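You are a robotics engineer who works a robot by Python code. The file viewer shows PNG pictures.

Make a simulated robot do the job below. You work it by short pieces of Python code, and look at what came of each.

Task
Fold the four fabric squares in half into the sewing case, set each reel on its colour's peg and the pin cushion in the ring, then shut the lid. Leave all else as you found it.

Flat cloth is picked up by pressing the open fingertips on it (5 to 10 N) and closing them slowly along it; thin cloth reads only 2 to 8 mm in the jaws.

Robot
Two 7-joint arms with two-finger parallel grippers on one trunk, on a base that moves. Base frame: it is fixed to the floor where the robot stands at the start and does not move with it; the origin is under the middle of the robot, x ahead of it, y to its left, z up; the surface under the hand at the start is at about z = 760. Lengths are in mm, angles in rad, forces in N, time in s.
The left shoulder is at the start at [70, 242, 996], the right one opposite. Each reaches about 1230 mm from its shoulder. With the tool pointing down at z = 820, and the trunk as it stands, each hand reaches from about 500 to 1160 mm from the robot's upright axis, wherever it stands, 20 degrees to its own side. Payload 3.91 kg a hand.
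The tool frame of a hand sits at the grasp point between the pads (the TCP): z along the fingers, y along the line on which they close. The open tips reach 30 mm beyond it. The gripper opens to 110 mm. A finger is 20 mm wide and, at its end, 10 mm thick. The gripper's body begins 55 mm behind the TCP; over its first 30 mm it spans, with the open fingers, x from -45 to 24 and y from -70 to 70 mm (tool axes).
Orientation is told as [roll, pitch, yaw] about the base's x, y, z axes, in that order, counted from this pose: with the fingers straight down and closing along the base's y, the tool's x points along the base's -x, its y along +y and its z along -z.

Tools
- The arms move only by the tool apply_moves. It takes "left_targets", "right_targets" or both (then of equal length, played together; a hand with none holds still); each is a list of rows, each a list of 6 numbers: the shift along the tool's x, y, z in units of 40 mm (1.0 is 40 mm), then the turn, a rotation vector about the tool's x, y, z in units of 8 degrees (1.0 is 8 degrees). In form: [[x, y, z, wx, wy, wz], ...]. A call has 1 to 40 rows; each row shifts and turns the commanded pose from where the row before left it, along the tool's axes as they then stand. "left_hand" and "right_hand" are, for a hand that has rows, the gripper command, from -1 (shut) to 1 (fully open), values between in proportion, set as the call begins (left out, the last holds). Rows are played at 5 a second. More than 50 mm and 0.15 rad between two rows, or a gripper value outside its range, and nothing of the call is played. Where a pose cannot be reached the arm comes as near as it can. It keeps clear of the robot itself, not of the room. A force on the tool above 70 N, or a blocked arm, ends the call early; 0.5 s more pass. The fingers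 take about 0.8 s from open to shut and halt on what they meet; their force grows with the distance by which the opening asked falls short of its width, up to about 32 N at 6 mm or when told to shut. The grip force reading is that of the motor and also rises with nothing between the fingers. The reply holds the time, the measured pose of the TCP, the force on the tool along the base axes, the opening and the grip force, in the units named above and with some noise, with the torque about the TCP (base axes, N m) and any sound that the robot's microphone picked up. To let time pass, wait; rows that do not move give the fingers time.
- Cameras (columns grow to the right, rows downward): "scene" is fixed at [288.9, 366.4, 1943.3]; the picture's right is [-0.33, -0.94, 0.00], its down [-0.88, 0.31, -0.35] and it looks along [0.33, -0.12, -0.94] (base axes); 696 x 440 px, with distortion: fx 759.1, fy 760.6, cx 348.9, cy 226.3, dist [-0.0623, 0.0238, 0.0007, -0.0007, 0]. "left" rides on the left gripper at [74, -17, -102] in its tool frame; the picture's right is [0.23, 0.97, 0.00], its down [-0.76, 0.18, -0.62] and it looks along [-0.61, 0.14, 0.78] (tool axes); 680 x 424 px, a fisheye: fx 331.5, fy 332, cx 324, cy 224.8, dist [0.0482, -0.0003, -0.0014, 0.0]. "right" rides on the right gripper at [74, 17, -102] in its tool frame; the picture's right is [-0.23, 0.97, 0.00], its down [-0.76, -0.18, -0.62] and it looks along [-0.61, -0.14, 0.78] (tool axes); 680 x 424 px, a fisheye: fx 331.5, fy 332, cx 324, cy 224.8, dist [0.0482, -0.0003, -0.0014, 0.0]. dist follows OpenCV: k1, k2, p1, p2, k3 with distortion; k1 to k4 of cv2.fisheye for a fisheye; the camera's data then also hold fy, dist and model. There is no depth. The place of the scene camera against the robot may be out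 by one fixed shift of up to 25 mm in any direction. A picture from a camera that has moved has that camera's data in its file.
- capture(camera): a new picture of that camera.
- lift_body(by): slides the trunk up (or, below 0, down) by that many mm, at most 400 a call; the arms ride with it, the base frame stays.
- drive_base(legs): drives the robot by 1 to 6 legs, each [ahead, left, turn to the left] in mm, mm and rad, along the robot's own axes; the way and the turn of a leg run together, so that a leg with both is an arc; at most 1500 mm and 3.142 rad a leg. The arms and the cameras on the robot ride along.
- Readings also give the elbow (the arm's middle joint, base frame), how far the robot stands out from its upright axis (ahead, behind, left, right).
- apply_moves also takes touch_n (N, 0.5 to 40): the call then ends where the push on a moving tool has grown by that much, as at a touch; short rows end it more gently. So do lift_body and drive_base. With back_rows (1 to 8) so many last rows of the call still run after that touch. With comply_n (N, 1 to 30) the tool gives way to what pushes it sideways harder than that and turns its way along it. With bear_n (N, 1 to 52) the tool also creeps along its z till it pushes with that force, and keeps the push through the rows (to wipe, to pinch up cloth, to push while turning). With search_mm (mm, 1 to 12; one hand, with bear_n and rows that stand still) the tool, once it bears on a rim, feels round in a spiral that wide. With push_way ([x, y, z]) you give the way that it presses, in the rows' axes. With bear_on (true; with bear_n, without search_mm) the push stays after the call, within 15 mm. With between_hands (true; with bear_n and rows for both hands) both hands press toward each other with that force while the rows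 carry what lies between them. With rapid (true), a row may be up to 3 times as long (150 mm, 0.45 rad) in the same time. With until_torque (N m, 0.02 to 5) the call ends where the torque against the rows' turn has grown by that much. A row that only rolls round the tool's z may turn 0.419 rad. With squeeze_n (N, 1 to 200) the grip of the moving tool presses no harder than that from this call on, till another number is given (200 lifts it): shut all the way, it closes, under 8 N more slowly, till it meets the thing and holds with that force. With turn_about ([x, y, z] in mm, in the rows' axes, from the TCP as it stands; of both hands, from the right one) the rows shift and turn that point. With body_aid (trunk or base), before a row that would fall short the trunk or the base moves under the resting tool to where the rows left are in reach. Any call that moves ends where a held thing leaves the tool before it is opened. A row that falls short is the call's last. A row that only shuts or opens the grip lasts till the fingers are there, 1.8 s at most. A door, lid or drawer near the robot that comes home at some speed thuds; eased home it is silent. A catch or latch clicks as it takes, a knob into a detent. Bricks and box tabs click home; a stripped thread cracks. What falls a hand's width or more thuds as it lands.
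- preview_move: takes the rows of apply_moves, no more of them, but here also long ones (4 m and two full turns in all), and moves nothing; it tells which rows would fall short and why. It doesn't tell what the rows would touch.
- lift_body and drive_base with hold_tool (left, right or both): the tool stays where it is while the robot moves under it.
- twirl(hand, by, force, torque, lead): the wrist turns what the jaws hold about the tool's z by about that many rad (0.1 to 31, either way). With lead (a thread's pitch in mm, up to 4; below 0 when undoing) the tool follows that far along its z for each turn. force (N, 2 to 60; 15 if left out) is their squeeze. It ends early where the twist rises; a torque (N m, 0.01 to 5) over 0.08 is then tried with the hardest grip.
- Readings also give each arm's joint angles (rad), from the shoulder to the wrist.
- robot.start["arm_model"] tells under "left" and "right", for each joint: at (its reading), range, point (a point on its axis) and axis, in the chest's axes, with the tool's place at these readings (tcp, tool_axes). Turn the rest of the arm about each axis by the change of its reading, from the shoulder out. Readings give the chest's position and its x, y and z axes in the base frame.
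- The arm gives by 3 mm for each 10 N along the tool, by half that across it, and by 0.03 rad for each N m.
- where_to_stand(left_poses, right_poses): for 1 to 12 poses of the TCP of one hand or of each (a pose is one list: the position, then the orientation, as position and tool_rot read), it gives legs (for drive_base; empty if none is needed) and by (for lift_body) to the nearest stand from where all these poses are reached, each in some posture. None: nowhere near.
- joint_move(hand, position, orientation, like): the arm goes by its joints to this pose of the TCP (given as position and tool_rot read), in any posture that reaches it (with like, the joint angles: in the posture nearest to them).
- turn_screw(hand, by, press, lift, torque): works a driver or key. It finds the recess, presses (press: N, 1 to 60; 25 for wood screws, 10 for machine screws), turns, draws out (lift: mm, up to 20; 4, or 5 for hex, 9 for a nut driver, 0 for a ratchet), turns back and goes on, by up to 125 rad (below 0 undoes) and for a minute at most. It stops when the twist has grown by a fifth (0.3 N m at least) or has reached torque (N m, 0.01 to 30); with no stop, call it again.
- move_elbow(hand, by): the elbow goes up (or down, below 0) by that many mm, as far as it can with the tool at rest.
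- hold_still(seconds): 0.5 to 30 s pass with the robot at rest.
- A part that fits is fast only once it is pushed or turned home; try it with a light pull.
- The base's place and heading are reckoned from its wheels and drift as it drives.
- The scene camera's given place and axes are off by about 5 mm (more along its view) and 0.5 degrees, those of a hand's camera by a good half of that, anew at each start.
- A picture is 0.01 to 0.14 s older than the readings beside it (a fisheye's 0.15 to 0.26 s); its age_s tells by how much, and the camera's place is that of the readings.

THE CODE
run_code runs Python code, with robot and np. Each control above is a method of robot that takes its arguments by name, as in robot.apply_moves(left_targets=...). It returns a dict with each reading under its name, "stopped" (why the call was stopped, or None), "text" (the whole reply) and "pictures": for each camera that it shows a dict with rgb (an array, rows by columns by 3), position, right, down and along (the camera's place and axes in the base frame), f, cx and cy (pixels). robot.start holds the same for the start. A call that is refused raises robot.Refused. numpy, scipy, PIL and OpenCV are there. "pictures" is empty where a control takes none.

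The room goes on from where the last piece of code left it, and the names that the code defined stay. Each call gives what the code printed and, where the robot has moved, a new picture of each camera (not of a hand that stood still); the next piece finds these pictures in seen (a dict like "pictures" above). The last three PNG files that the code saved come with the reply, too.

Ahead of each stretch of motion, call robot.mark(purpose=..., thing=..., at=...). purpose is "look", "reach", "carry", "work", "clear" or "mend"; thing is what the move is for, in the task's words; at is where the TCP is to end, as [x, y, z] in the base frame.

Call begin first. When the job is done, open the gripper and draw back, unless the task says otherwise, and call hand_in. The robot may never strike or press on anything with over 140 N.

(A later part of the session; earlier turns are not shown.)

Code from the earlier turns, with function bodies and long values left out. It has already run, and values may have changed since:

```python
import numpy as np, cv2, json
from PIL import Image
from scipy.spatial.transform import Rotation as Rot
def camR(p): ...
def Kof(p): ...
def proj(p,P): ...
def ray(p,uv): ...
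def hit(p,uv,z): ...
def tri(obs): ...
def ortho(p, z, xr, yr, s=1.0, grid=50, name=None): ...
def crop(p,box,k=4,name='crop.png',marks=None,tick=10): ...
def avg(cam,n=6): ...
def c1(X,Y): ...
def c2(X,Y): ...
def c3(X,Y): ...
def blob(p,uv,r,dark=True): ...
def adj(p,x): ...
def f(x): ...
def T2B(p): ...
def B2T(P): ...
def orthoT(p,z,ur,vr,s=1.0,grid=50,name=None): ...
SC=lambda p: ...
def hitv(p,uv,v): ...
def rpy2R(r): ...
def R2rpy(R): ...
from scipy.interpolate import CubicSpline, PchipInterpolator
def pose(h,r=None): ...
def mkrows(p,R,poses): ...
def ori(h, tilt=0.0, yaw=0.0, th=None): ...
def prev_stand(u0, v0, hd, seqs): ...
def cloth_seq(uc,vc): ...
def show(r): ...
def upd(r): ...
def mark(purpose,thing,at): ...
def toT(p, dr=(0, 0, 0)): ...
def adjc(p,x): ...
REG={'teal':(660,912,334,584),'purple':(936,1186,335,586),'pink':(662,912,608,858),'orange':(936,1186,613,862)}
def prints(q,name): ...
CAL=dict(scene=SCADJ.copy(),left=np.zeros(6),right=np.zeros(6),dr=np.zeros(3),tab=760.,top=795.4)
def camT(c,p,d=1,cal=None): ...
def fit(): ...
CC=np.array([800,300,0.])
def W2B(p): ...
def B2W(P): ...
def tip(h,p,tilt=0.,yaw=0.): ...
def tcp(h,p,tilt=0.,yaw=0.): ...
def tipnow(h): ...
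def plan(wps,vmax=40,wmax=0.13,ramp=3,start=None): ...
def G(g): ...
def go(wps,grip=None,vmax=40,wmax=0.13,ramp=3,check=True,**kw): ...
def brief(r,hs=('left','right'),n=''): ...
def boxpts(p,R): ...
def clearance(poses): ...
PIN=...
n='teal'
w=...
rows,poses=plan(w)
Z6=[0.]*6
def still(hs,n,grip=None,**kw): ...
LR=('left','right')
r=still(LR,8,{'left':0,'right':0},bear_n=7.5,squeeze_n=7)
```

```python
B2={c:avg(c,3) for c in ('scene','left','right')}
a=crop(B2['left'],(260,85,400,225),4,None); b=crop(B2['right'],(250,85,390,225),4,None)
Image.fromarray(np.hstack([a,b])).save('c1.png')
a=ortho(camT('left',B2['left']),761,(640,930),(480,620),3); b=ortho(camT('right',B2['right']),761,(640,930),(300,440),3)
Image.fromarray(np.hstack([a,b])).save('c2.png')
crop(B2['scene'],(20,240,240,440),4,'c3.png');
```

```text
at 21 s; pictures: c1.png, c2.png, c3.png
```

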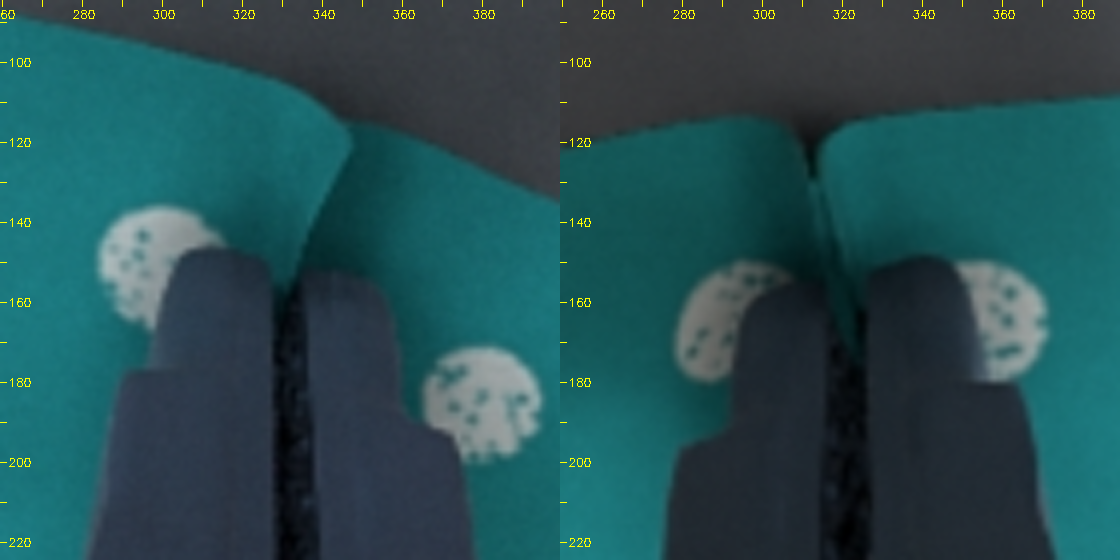

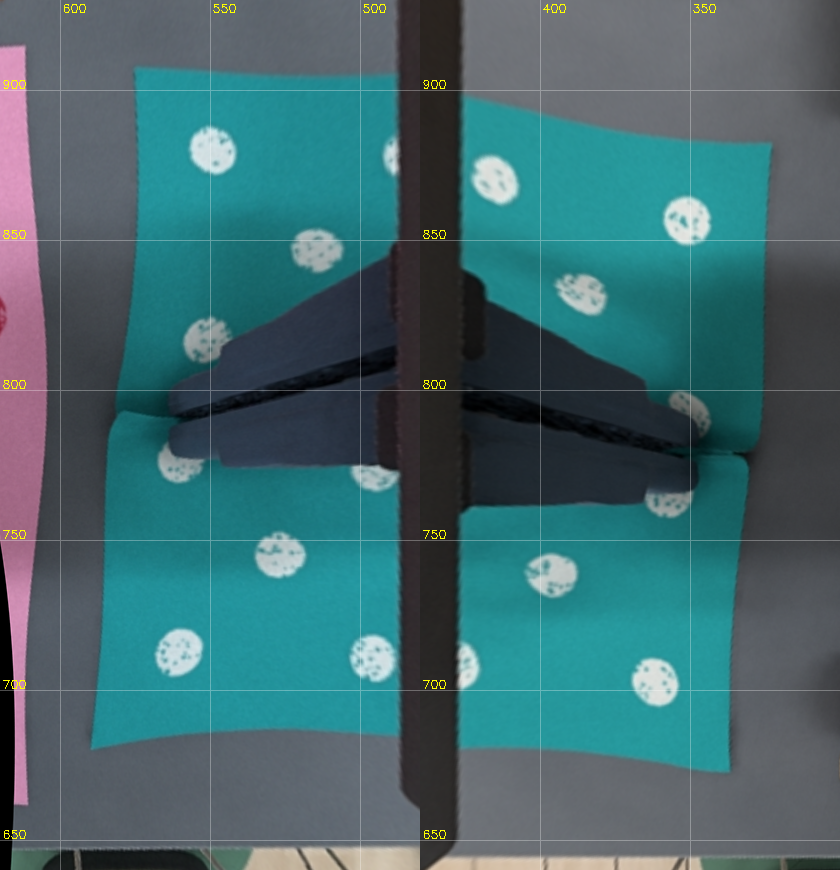

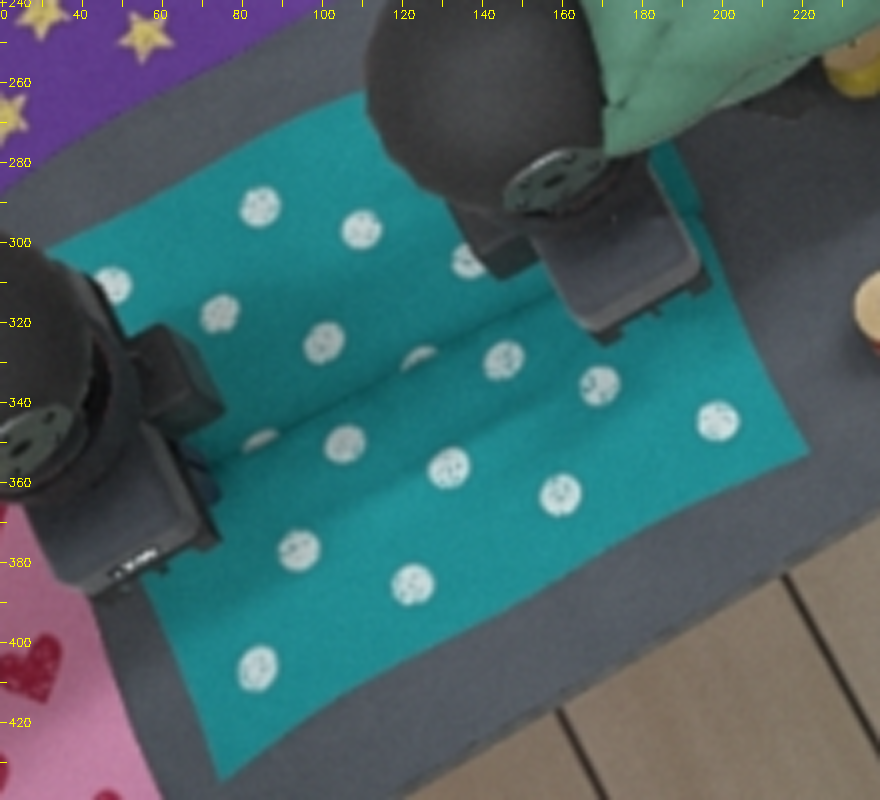

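```python
w={'left':[tip('left',(789,552,800)),tip('left',(792,552,880)),tip('left',(835,552,950),6)],
   'right':[tip('right',(781,358,800)),tip('right',(788,358,880)),tip('right',(835,358,950),6)]}
mark('carry','teal fabric square',w['left'][-1][0])
r=go(w,{'left':0,'right':0},vmax=24,ramp=4,squeeze_n=30)
```

```text
t 24.0 rows 13 stopped None []
   left tip [835.8 550.9 947.3] rot [0.106, 0.004, -1.356] F [ 0.5 -0.2 -0.4] gap 1.9 gf 12.5
   right tip [835.  357.7 946.9] rot [-0.108, 0.007, 1.792] F [-0.2  0.2 -0.6] gap 1.9 gf 32.0
at 24 s; pictures: scene, right, left
```

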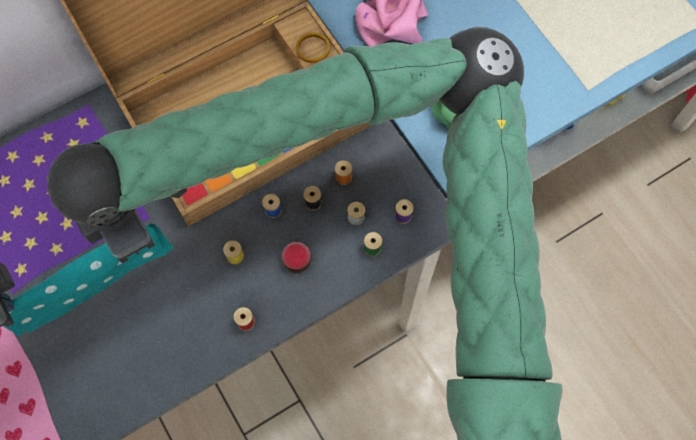

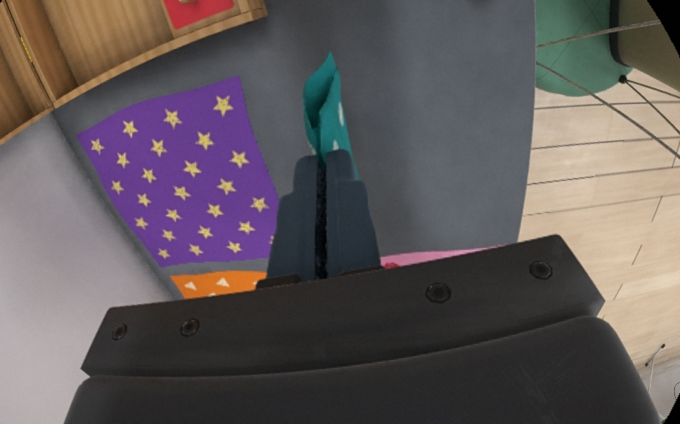

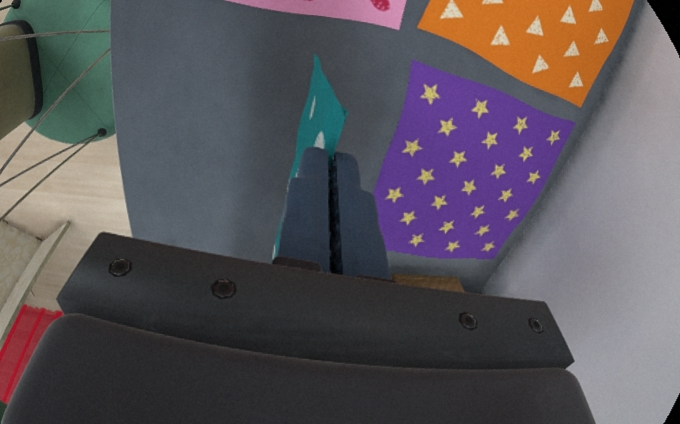

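```python
def hitW(q,uv,ax,val):
    d=ray(q,uv)[0]; o=np.array(q['position']); return o+d*(val-o[ax])/d[ax]
print(np.round(hitW(camT('right',seen['right']),(331,52),1,331),1),np.round(hitW(camT('left',seen['left']),(316,53),1,581),1))
def both(pts,half=97):
    return {h:[tip(h,(u,v+s*half,z),t) for u,v,z,t in pts] for h,s in(('left',1),('right',-1))}
w=both([(985,412,952,12),(1060,240,950,18),(1098,142,942,20),(1106,136,905,20)])
mark('carry','teal fabric square',w['left'][-1][0])
r=go(w,vmax=34,ramp=4)
```

```text
[839.5 331.  775.9] [837.9 581.  812.3]
t 29.1 rows 19 stopped None []
   left tip [1106.3  234.   905.3] rot [0.347, 0.0, -1.349] F [ 0.2 -2.1  0.2] gap 1.9 gf 12.6
   right tip [1105.5   38.7  903.8] rot [-0.347, -0.003, 1.791] F [-0.2  2.2 -0.8] gap 1.9 gf 32.1
at 29 s; pictures: scene, right, left
```

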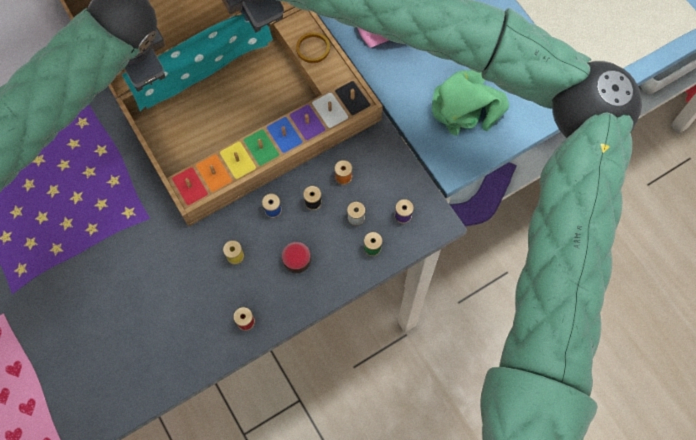

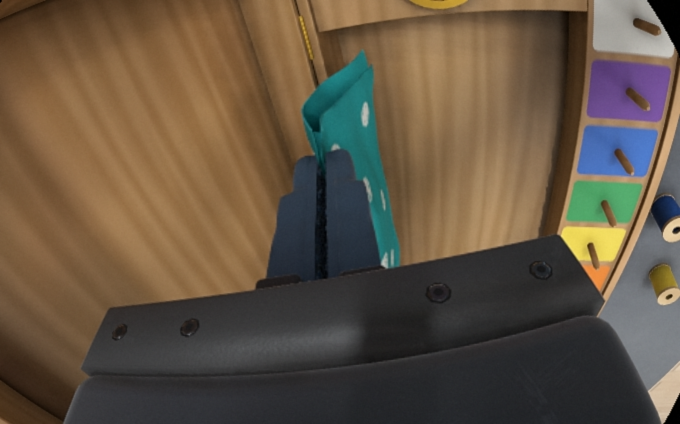

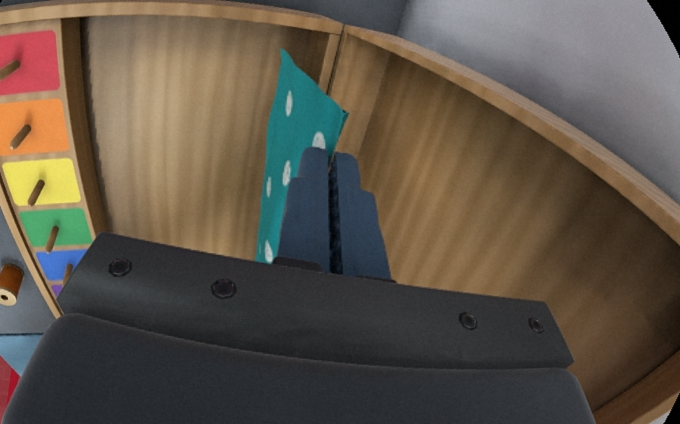

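```python
B3={c:avg(c,3) for c in ('scene','left','right')}
crop(B3['scene'],(100,0,330,130),5,'c1.png')
a=crop(B3['left'],(240,30,380,170),4,None); b=crop(B3['right'],(280,30,420,170),4,None)
Image.fromarray(np.hstack([a,b])).save('c2.png')
qs={c:camT(c,B3[c]) for c in B3}
print(tri([(qs['scene'],(140,110)),(qs['left'],(283,47))]))
print(tri([(qs['scene'],(272,42)),(qs['right'],(373,65))]))
```

```text
(array([1111.90693209,  264.8519522 ,  781.06300276]), array([0.7, 0.7]))
(array([1095.48013431,   12.02880932,  811.20414869]), array([2.2, 2.2]))
at 30 s; pictures: c1.png, c2.png
```

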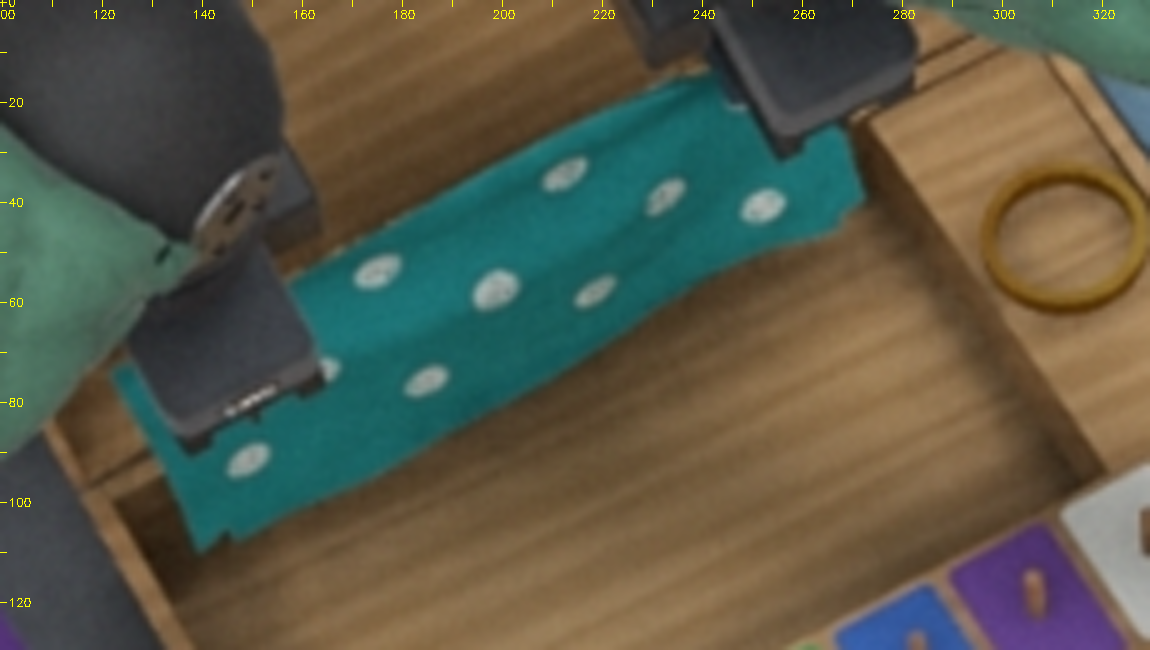

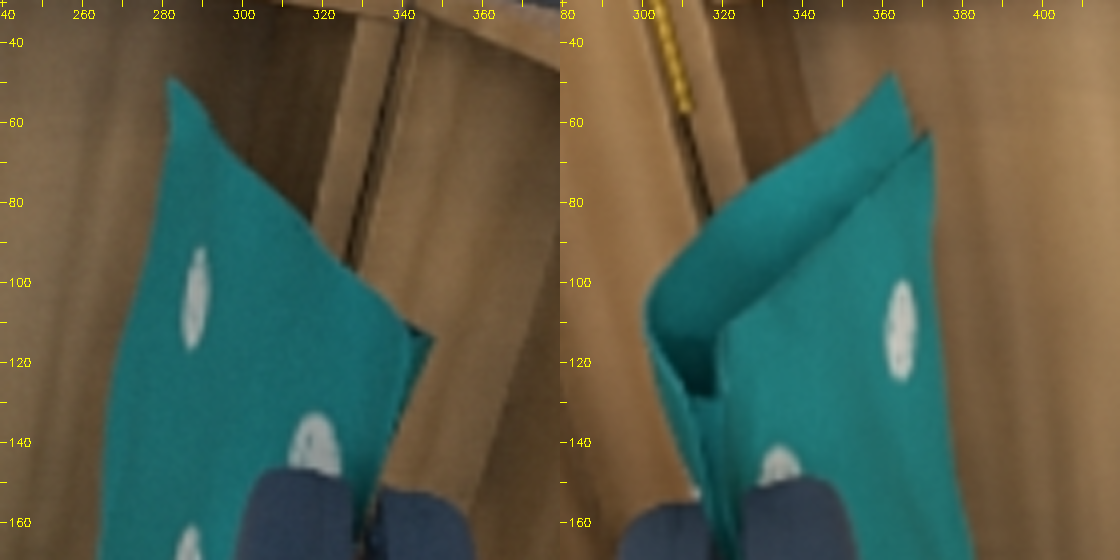

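```python
w=both([(1101,136,881,20),(1084,136,860,18),(1053,136,828,15),(1022,136,798,11),(998,136,777,8)],half=96.5)
mark('carry','teal fabric square',w['left'][-1][0])
r=go(w,vmax=17,ramp=2.5)
```

```text
t 32.6 rows 13 stopped None []
   left tip [998.6 233.1 776.5] rot [0.145, -0.002, -1.349] F [ 0.6 -0.6  0.4] gap 1.9 gf 12.4
   right tip [997.7  39.6 776.7] rot [-0.138, -0.005, 1.789] F [ 0.4  0.3 -0.1] gap 1.9 gf 31.9
at 33 s; pictures: scene, right, left
```

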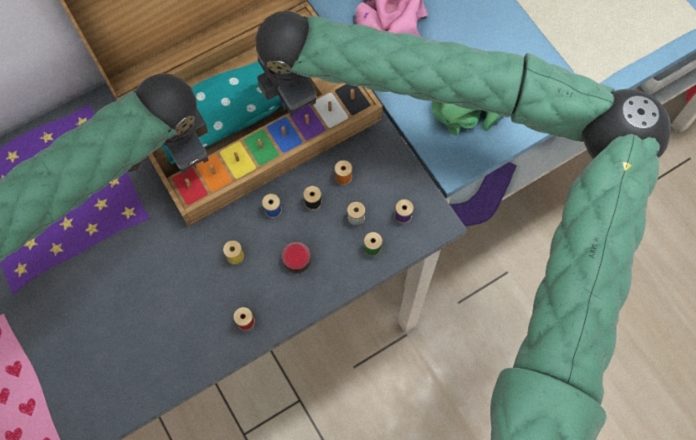

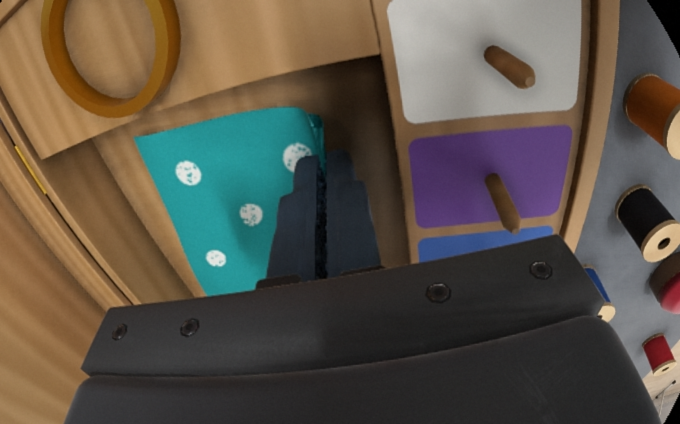

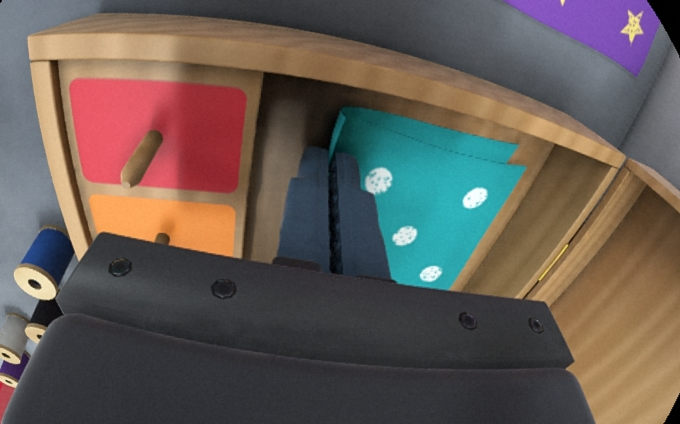

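```python
PV=[]
for c in LR: PV.append((c,avg(c,3)))
w=both([(996,136,779,8),(990,136,788,8),(986,136,812,7),(995,142,880,4)],half=96.5)
mark('clear','teal fabric square',w['left'][-1][0])
r=still(LR,2,{'left':20,'right':20})
B4={c:avg(c,1) for c in LR}
r=go(w,vmax=20,ramp=4)
a=crop(B4['left'],(260,85,400,225),4,None); b=crop(B4['right'],(250,85,390,225),4,None)
Image.fromarray(np.hstack([a,b])).save('c1.png')
```

```text
t 33.3 rows 2 stopped None []
   left tip [998.7 232.9 776.8] rot [0.143, 0.0, -1.349] F [ 0.5 -0.2  0.1] gap 19.8 gf 0.0
   right tip [997.7  39.3 776.7] rot [-0.143, -0.002, 1.789] F [ 0.   0.2 -0.2] gap 20.1 gf 0.0
t 35.6 rows 10 stopped None []
   left tip [994.3 238.3 879.4] rot [0.072, 0.0, -1.347] F [ 0.4 -0.3 -0.3] gap 19.8 gf 0.1
   right tip [995.7  45.2 880.7] rot [-0.066, -0.002, 1.789] F [ 0.2 -0.2 -0.5] gap 20.1 gf 0.1
at 36 s; pictures: scene, right, left, c1.png
```

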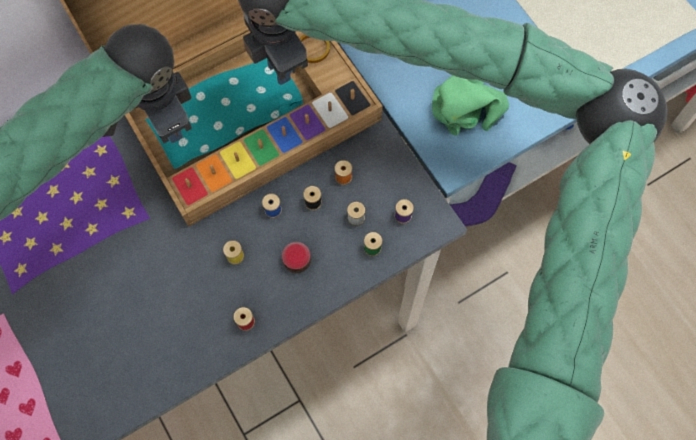

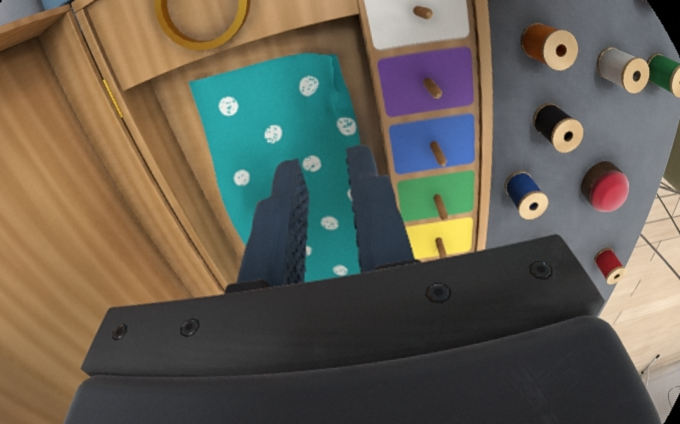

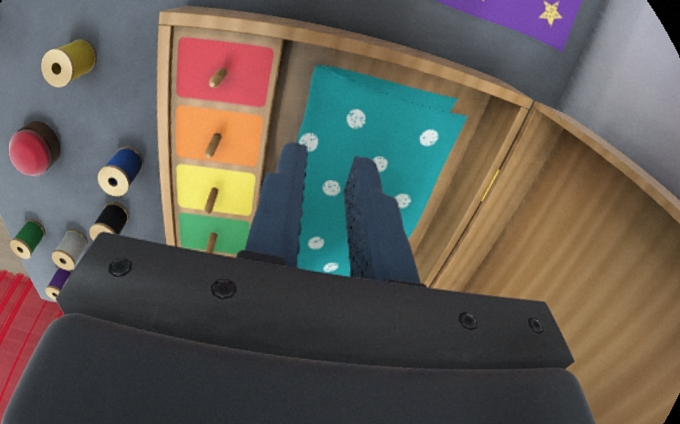

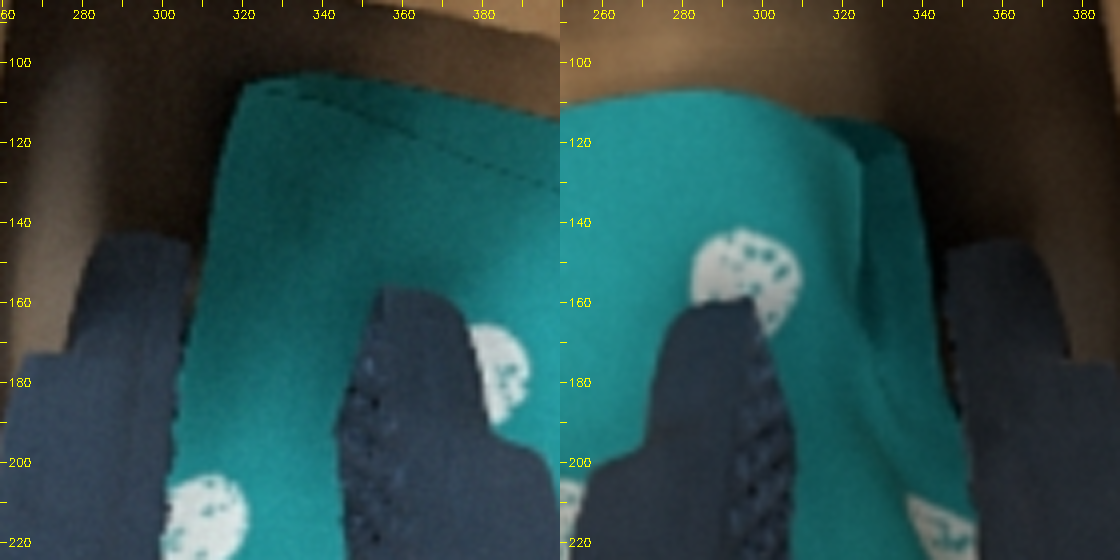

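```python
B5={c:avg(c,3) for c in ('scene','left','right')}
for c in LR: PV.append((c,B5[c]))
def wellmap(B,z=772,name='c1.png'):
    ims=[ortho(camT(c,B[c]),z,(940,1150),(-30,300),2.4) for c in B]
    if len(ims)==3: ims=[np.hstack(ims[1:]),np.hstack([ims[0],0*ims[0]])]
    Image.fromarray(np.vstack(ims)).save(name)
wellmap(B5)
crop(B5['right'],(170,30,400,200),5,'c2.png');
```

```text
at 36 s; pictures: c1.png, c2.png
```

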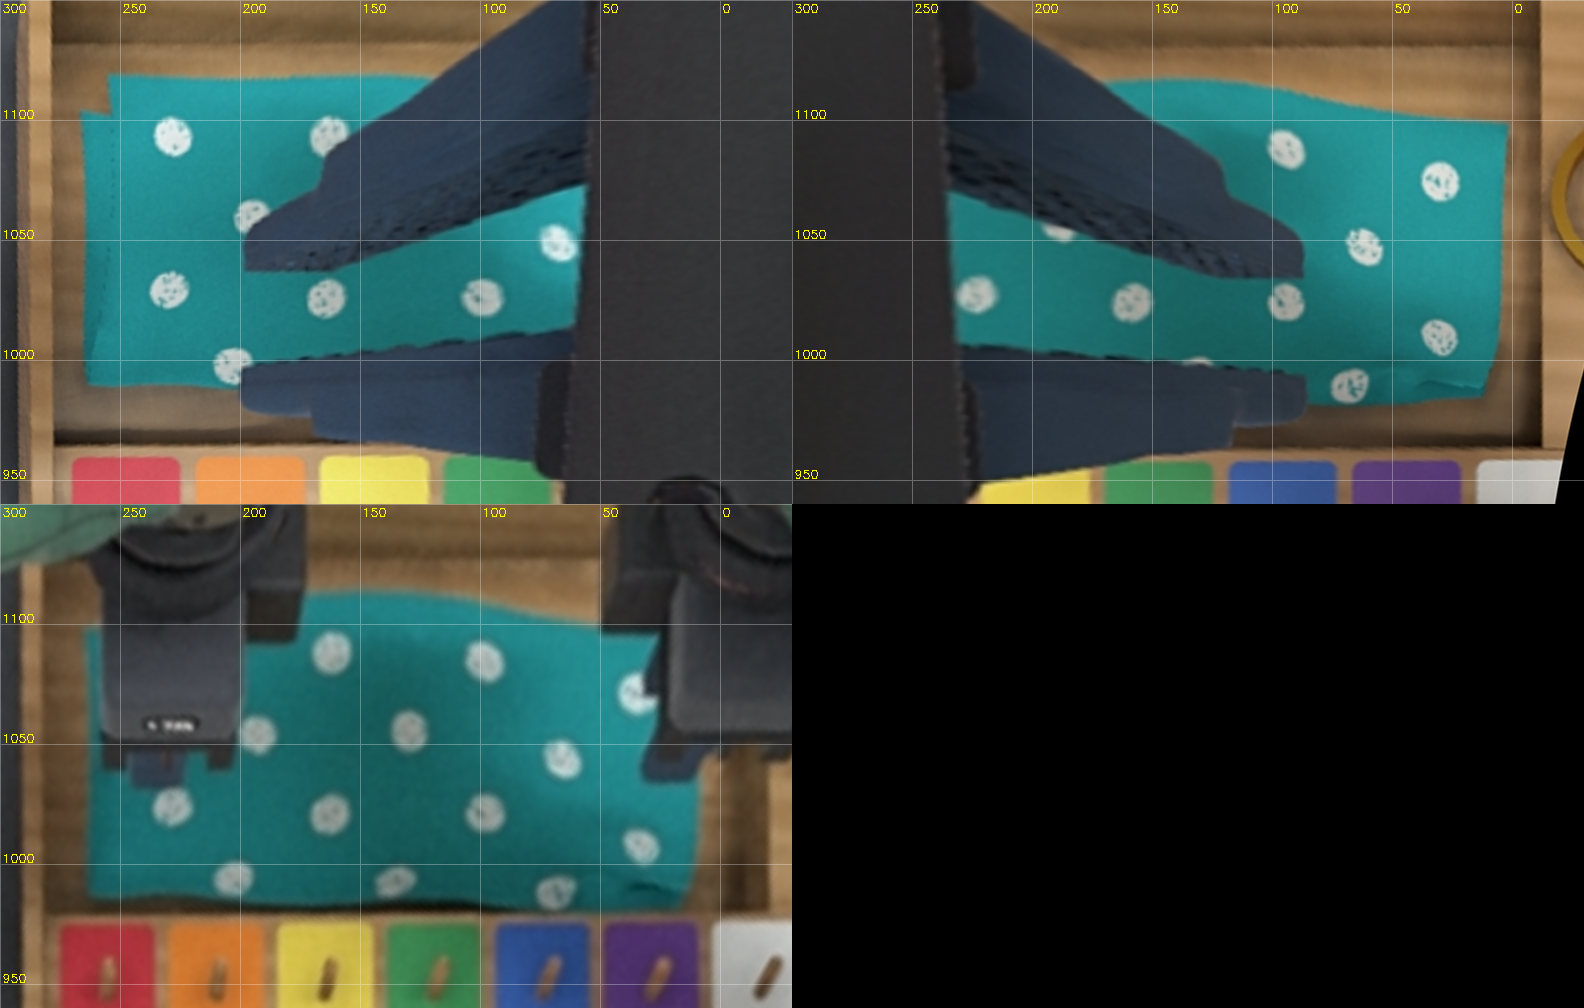

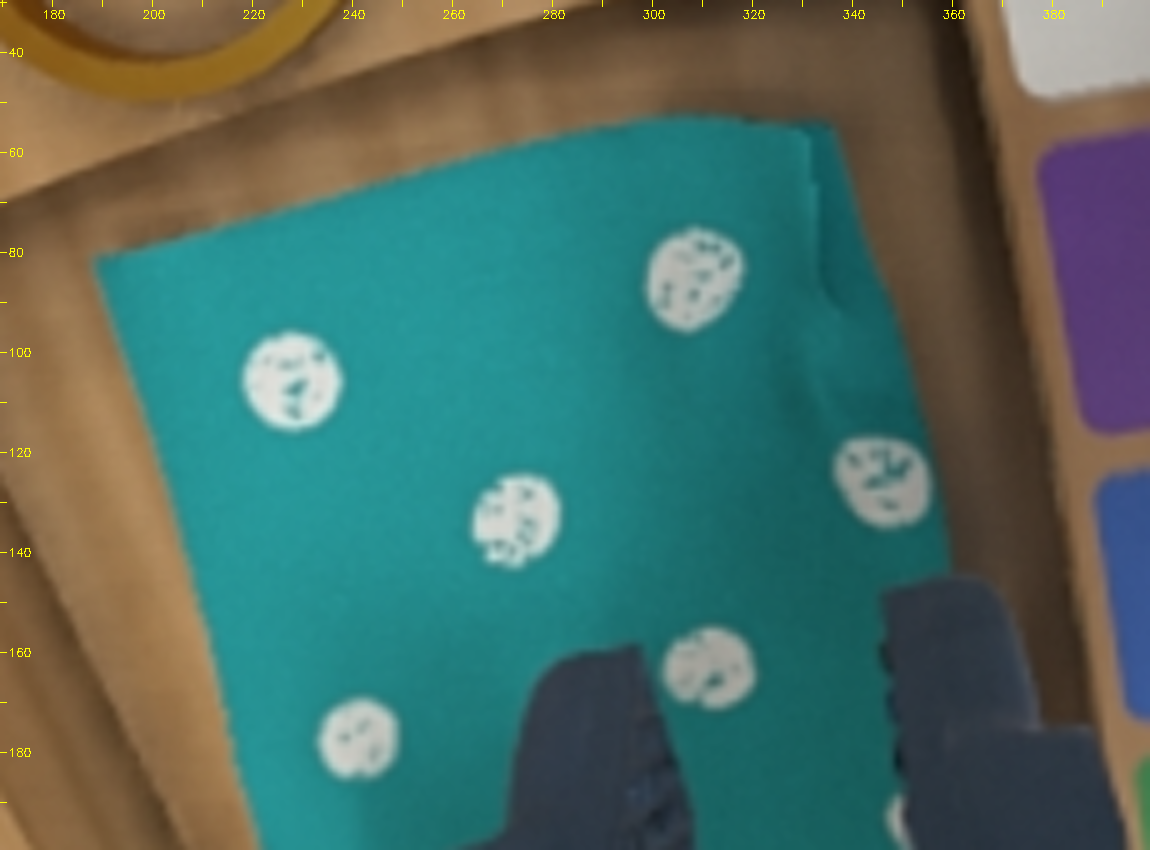

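```python
def balance(r):
    out={}
    for h in LR:
        F=B2T(r[h+'_force']); M=B2T(r[h+'_torque'])-np.cross([0,0,-.03],F); out[h]=round(float(-M[1]/max(F[2],1)*1000),1)
    print('load centre along depth (mm)',out); return out
def pinchpose(n,h,z,du=0,dv=0): return tip(h,(PIN[n][h][0]+du,PIN[n][h][1]+dv,z),-0.15 if h=='left' else 0)
n='purple'
w={h:[pinchpose(n,h,878,-25,-110),pinchpose(n,h,835,-4,-12),pinchpose(n,h,795),pinchpose(n,h,764.5)] for h in LR}
mark('reach','purple fabric square',w['left'][-1][0])
r=go(w,{'left':42,'right':42},vmax=38,ramp=3.5,squeeze_n=200)
mark('work','purple fabric square',pinchpose(n,'left',761)[0])
r=still(LR,5,bear_n=9); balance(r)
```

```text
t 39.3 rows 14 stopped None []
   left tip [1062.2  552.3  764.3] rot [-0.005, 0.002, -1.351] F [ 0.2 -0.6 -0.1] gap 41.9 gf 0.1
   right tip [1058.4  359.5  763.3] rot [0.002, 0.003, 1.794] F [ 0.3  0.4 -0.1] gap 41.9 gf 0.2
t 40.5 rows 5 stopped None []
   left tip [1062.4  552.5  760.9] rot [-0.002, 0.002, -1.351] F [-1.4  1.  11.4] gap 41.9 gf 0.4
   right tip [1058.6  359.4  760.6] rot [0.0, 0.003, 1.794] F [ 2.4 -1.3 10.2] gap 41.9 gf 0.0
load centre along depth (mm) {'left': 11.0, 'right': -9.7}
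at 41 s; pictures: scene, right, left
```

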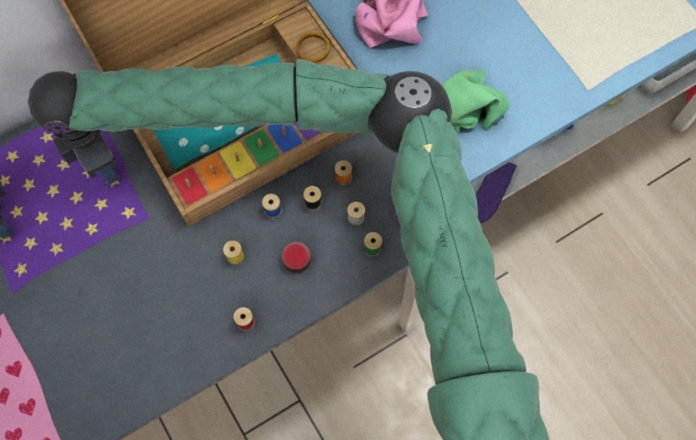

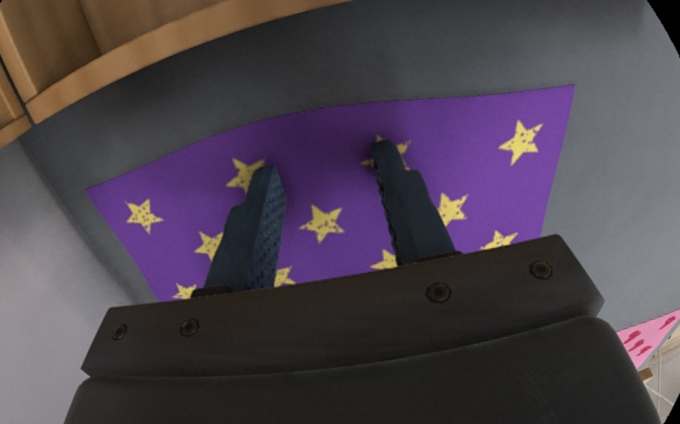

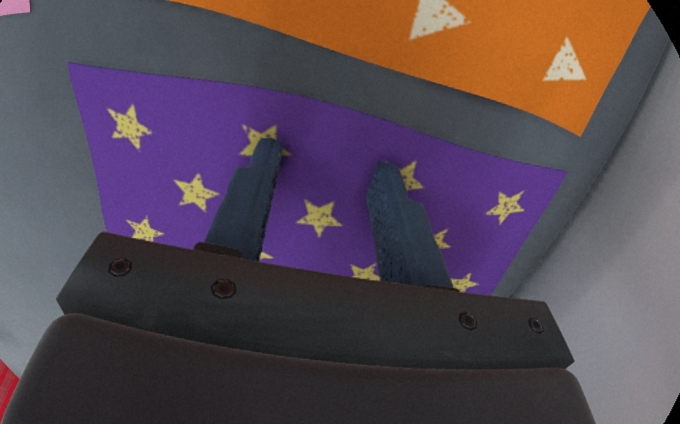

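```python
def pinchmap(n,name='c2.png'):
    B={c:avg(c,2) for c in LR}; u0,u1,v0,v1=REG[n]
    a=ortho(camT('left',B['left']),761,(u0-20,u1+20),(v1-105,v1+35),2.5); b=ortho(camT('right',B['right']),761,(u0-20,u1+20),(v0-35,v0+105),2.5)
    Image.fromarray(np.hstack([a,b])).save(name)
r=still(LR,8,{'left':0,'right':0},bear_n=9,squeeze_n=7.5)
pinchmap('purple')
```

```text
t 45.7 rows 8 stopped None []
   left tip [1062.6  552.3  760.9] rot [0.0, 0.0, -1.354] F [ 2.  -0.6  7.2] gap 2.2 gf 7.3
   right tip [1057.7  359.9  760.6] rot [0.004, 0.003, 1.798] F [-2.1 -0.2 11. ] gap 1.9 gf 17.4
at 46 s; pictures: scene, right, left, c2.png
```

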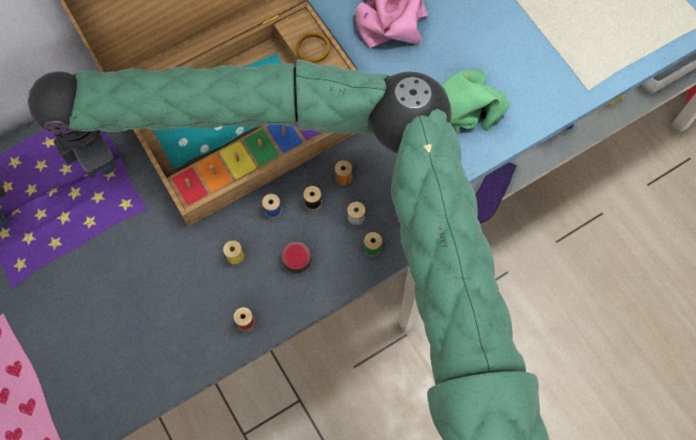

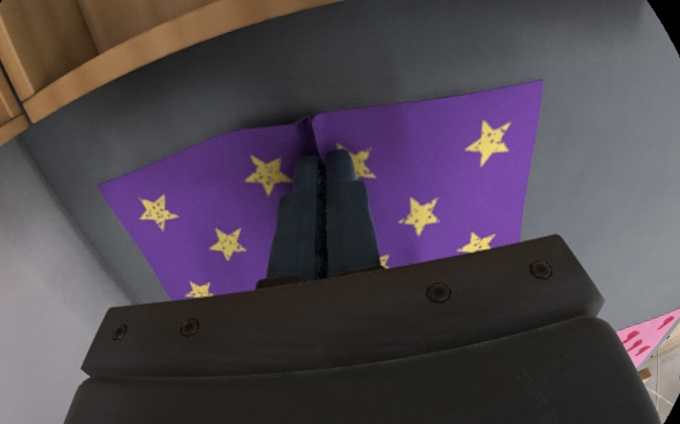

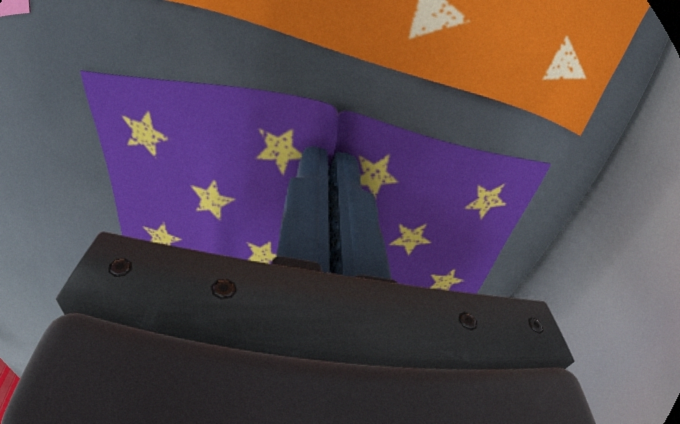

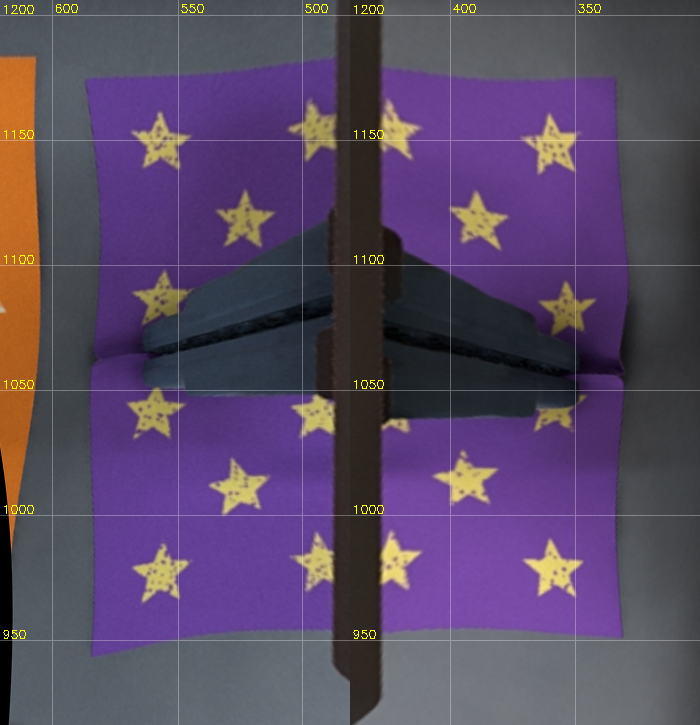

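```python
def liftcarry(n,mid,vc=135,zt=908):
    p={h:tipnow(h) for h in LR}; half=(p['left'][1]-p['right'][1])/2-0.3; v0=(p['left'][1]+p['right'][1])/2
    w=both(mid(v0)+[(1098,vc+6,946,20),(1106,vc,zt,20)],half)
    for h in LR: w[h]=[tip(h,(p[h][0],p[h][1],800))]+w[h]
    mark('carry',n+' fabric square',w['left'][-1][0])
    go(w,{'left':0,'right':0},vmax=32,ramp=5,squeeze_n=30)
    return half
half=liftcarry('purple',lambda v0:[(1060,v0,880,2),(1062,v0-45,945,9),(1075,v0-190,952,17)])
```

```text
t 51.2 rows 22 stopped None []
   left tip [1106.4  231.6  903.8] rot [0.344, 0.002, -1.349] F [ 0.1 -0.3 -0.2] gap 1.6 gf 32.1
   right tip [1105.4   39.2  904.9] rot [-0.356, 0.004, 1.787] F [-0.3  0.2 -0.4] gap 1.9 gf 17.2
at 51 s; pictures: scene, right, left
```

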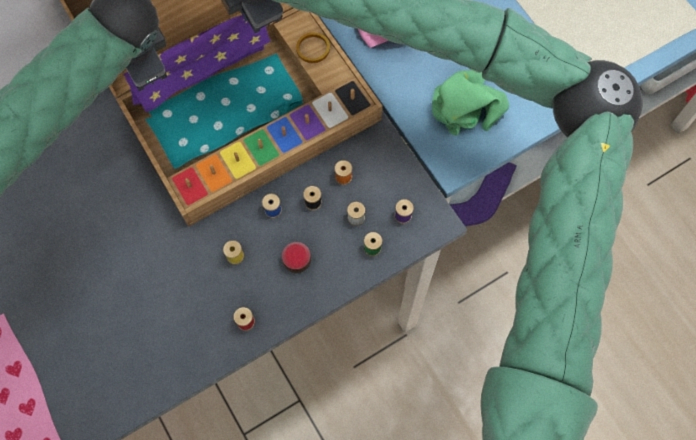

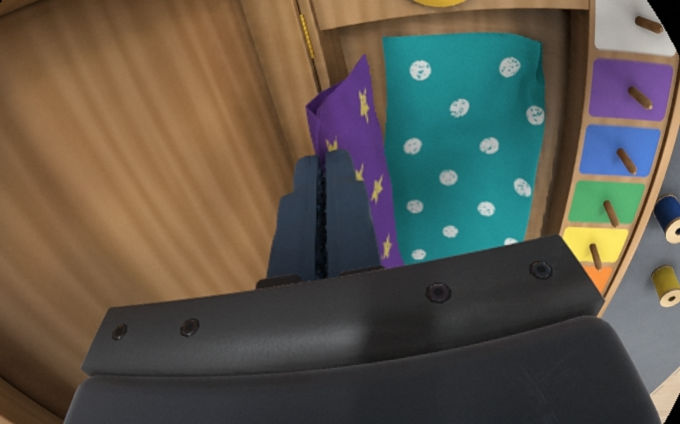

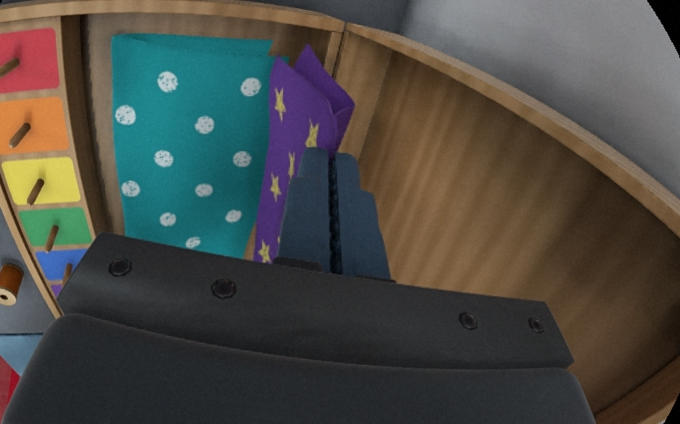

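```python
def lay(n,half,dz,vc=135,du=0):
    w=both([(1101+du,vc,884+dz,20),(1084+du,vc,861+dz,18),(1053+du,vc,828+dz,15),(1022+du,vc,798+dz,11),(998+du,vc,777+dz,8)],half)
    mark('carry',n+' fabric square',w['left'][-1][0])
    return go(w,vmax=17,ramp=2.5)
r=lay('purple',half,3)
```

```text
t 54.4 rows 13 stopped None []
   left tip [997.5 230.9 779.8] rot [0.141, 0.002, -1.349] F [0.4 0.  0.1] gap 1.6 gf 31.8
   right tip [997.9  40.2 779.6] rot [-0.141, -0.005, 1.793] F [ 0.1 -0.   0.1] gap 1.9 gf 17.1
at 54 s; pictures: scene, right, left
```

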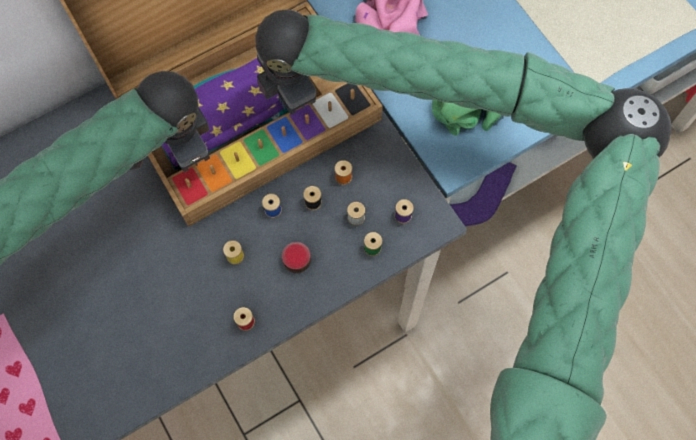

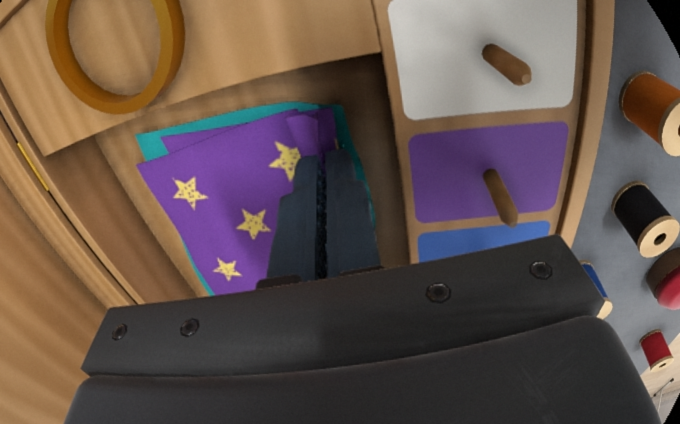

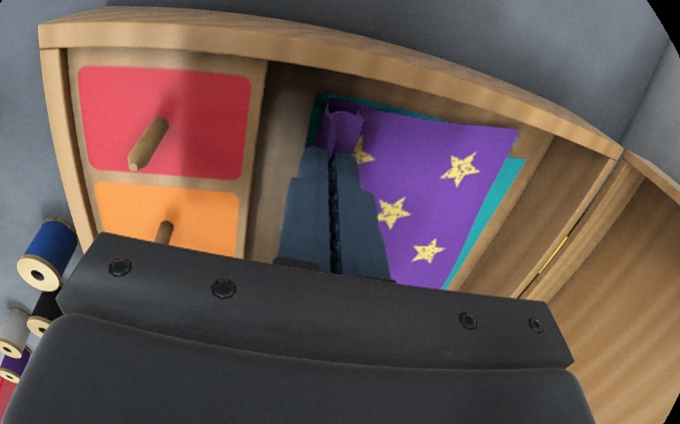

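```python
B4={c:avg(c,3) for c in LR}
a=crop(B4['left'],(290,80,400,190),6,None); b=crop(B4['right'],(260,85,370,195),6,None)
Image.fromarray(np.hstack([a,b])).save('c2.png'); wellmap(B4,774)
```

```text
at 54 s; pictures: c2.png, c1.png
```

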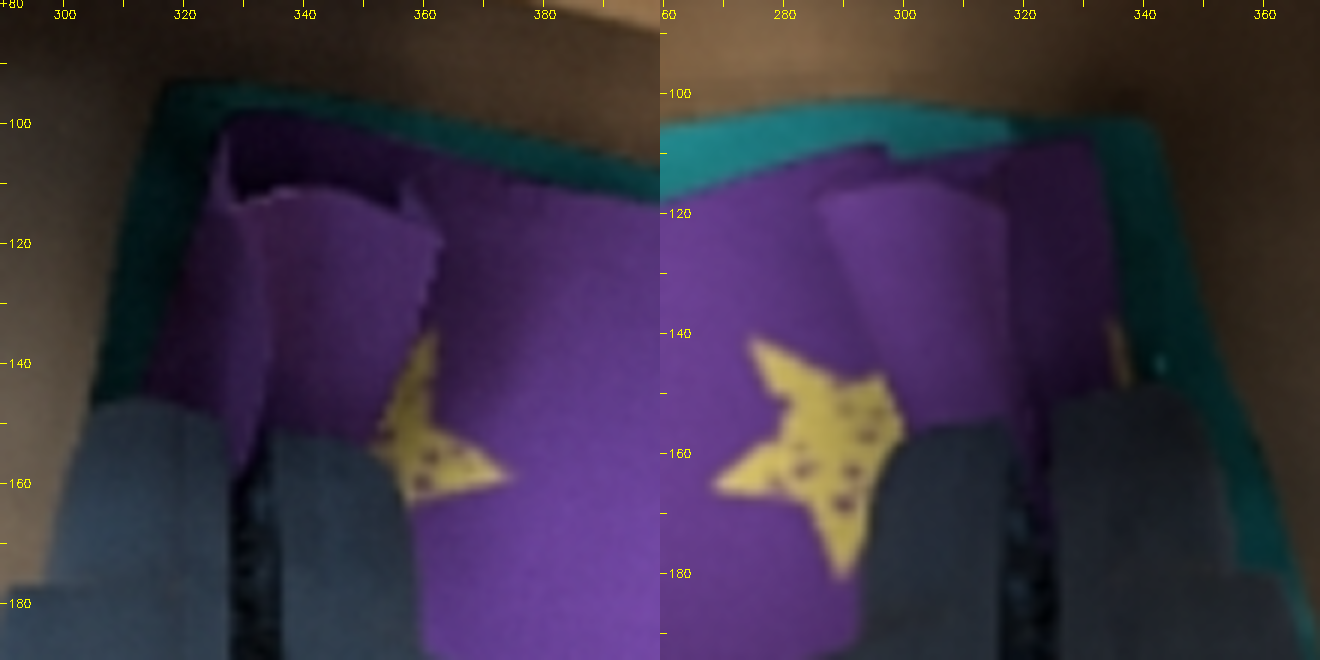

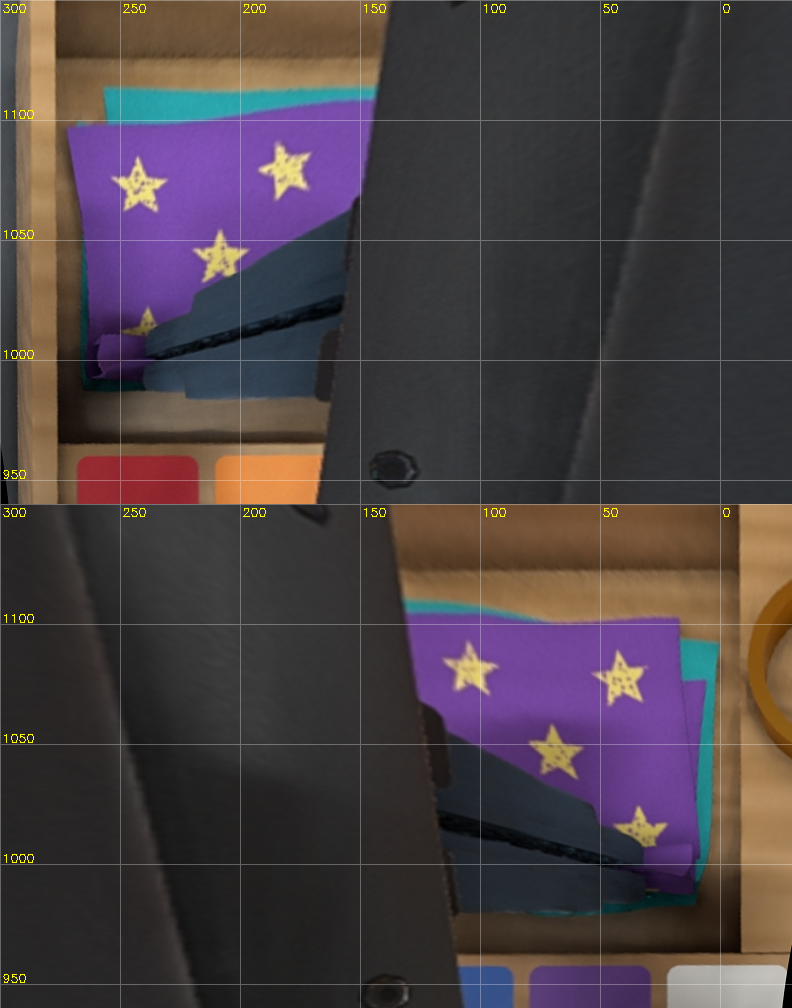

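```python
w=both([(1020,135,812,11),(1065,135,862,15),(1105,135,896,18),(1118,135,900,18)],half)
mark('mend','purple fabric square',w['left'][-1][0])
r=go(w,vmax=22,ramp=2.5)
B3={c:avg(c,2) for c in ('scene','left','right')}
crop(B3['scene'],(100,0,330,150),4,'c1.png')
a=crop(B3['left'],(240,30,380,170),4,None); b=crop(B3['right'],(280,30,420,170),4,None)
Image.fromarray(np.hstack([a,b])).save('c2.png')
```

```text
t 57.1 rows 11 stopped None []
   left tip [1118.7  230.6  899.5] rot [0.316, -0.003, -1.351] F [-0.1 -0.7 -0.2] gap 1.6 gf 31.8
   right tip [1117.9   38.4  899.8] rot [-0.311, 0.002, 1.794] F [-0.2  0.4 -0.5] gap 1.9 gf 17.4
at 58 s; pictures: scene, right, left, c1.png, c2.png
```

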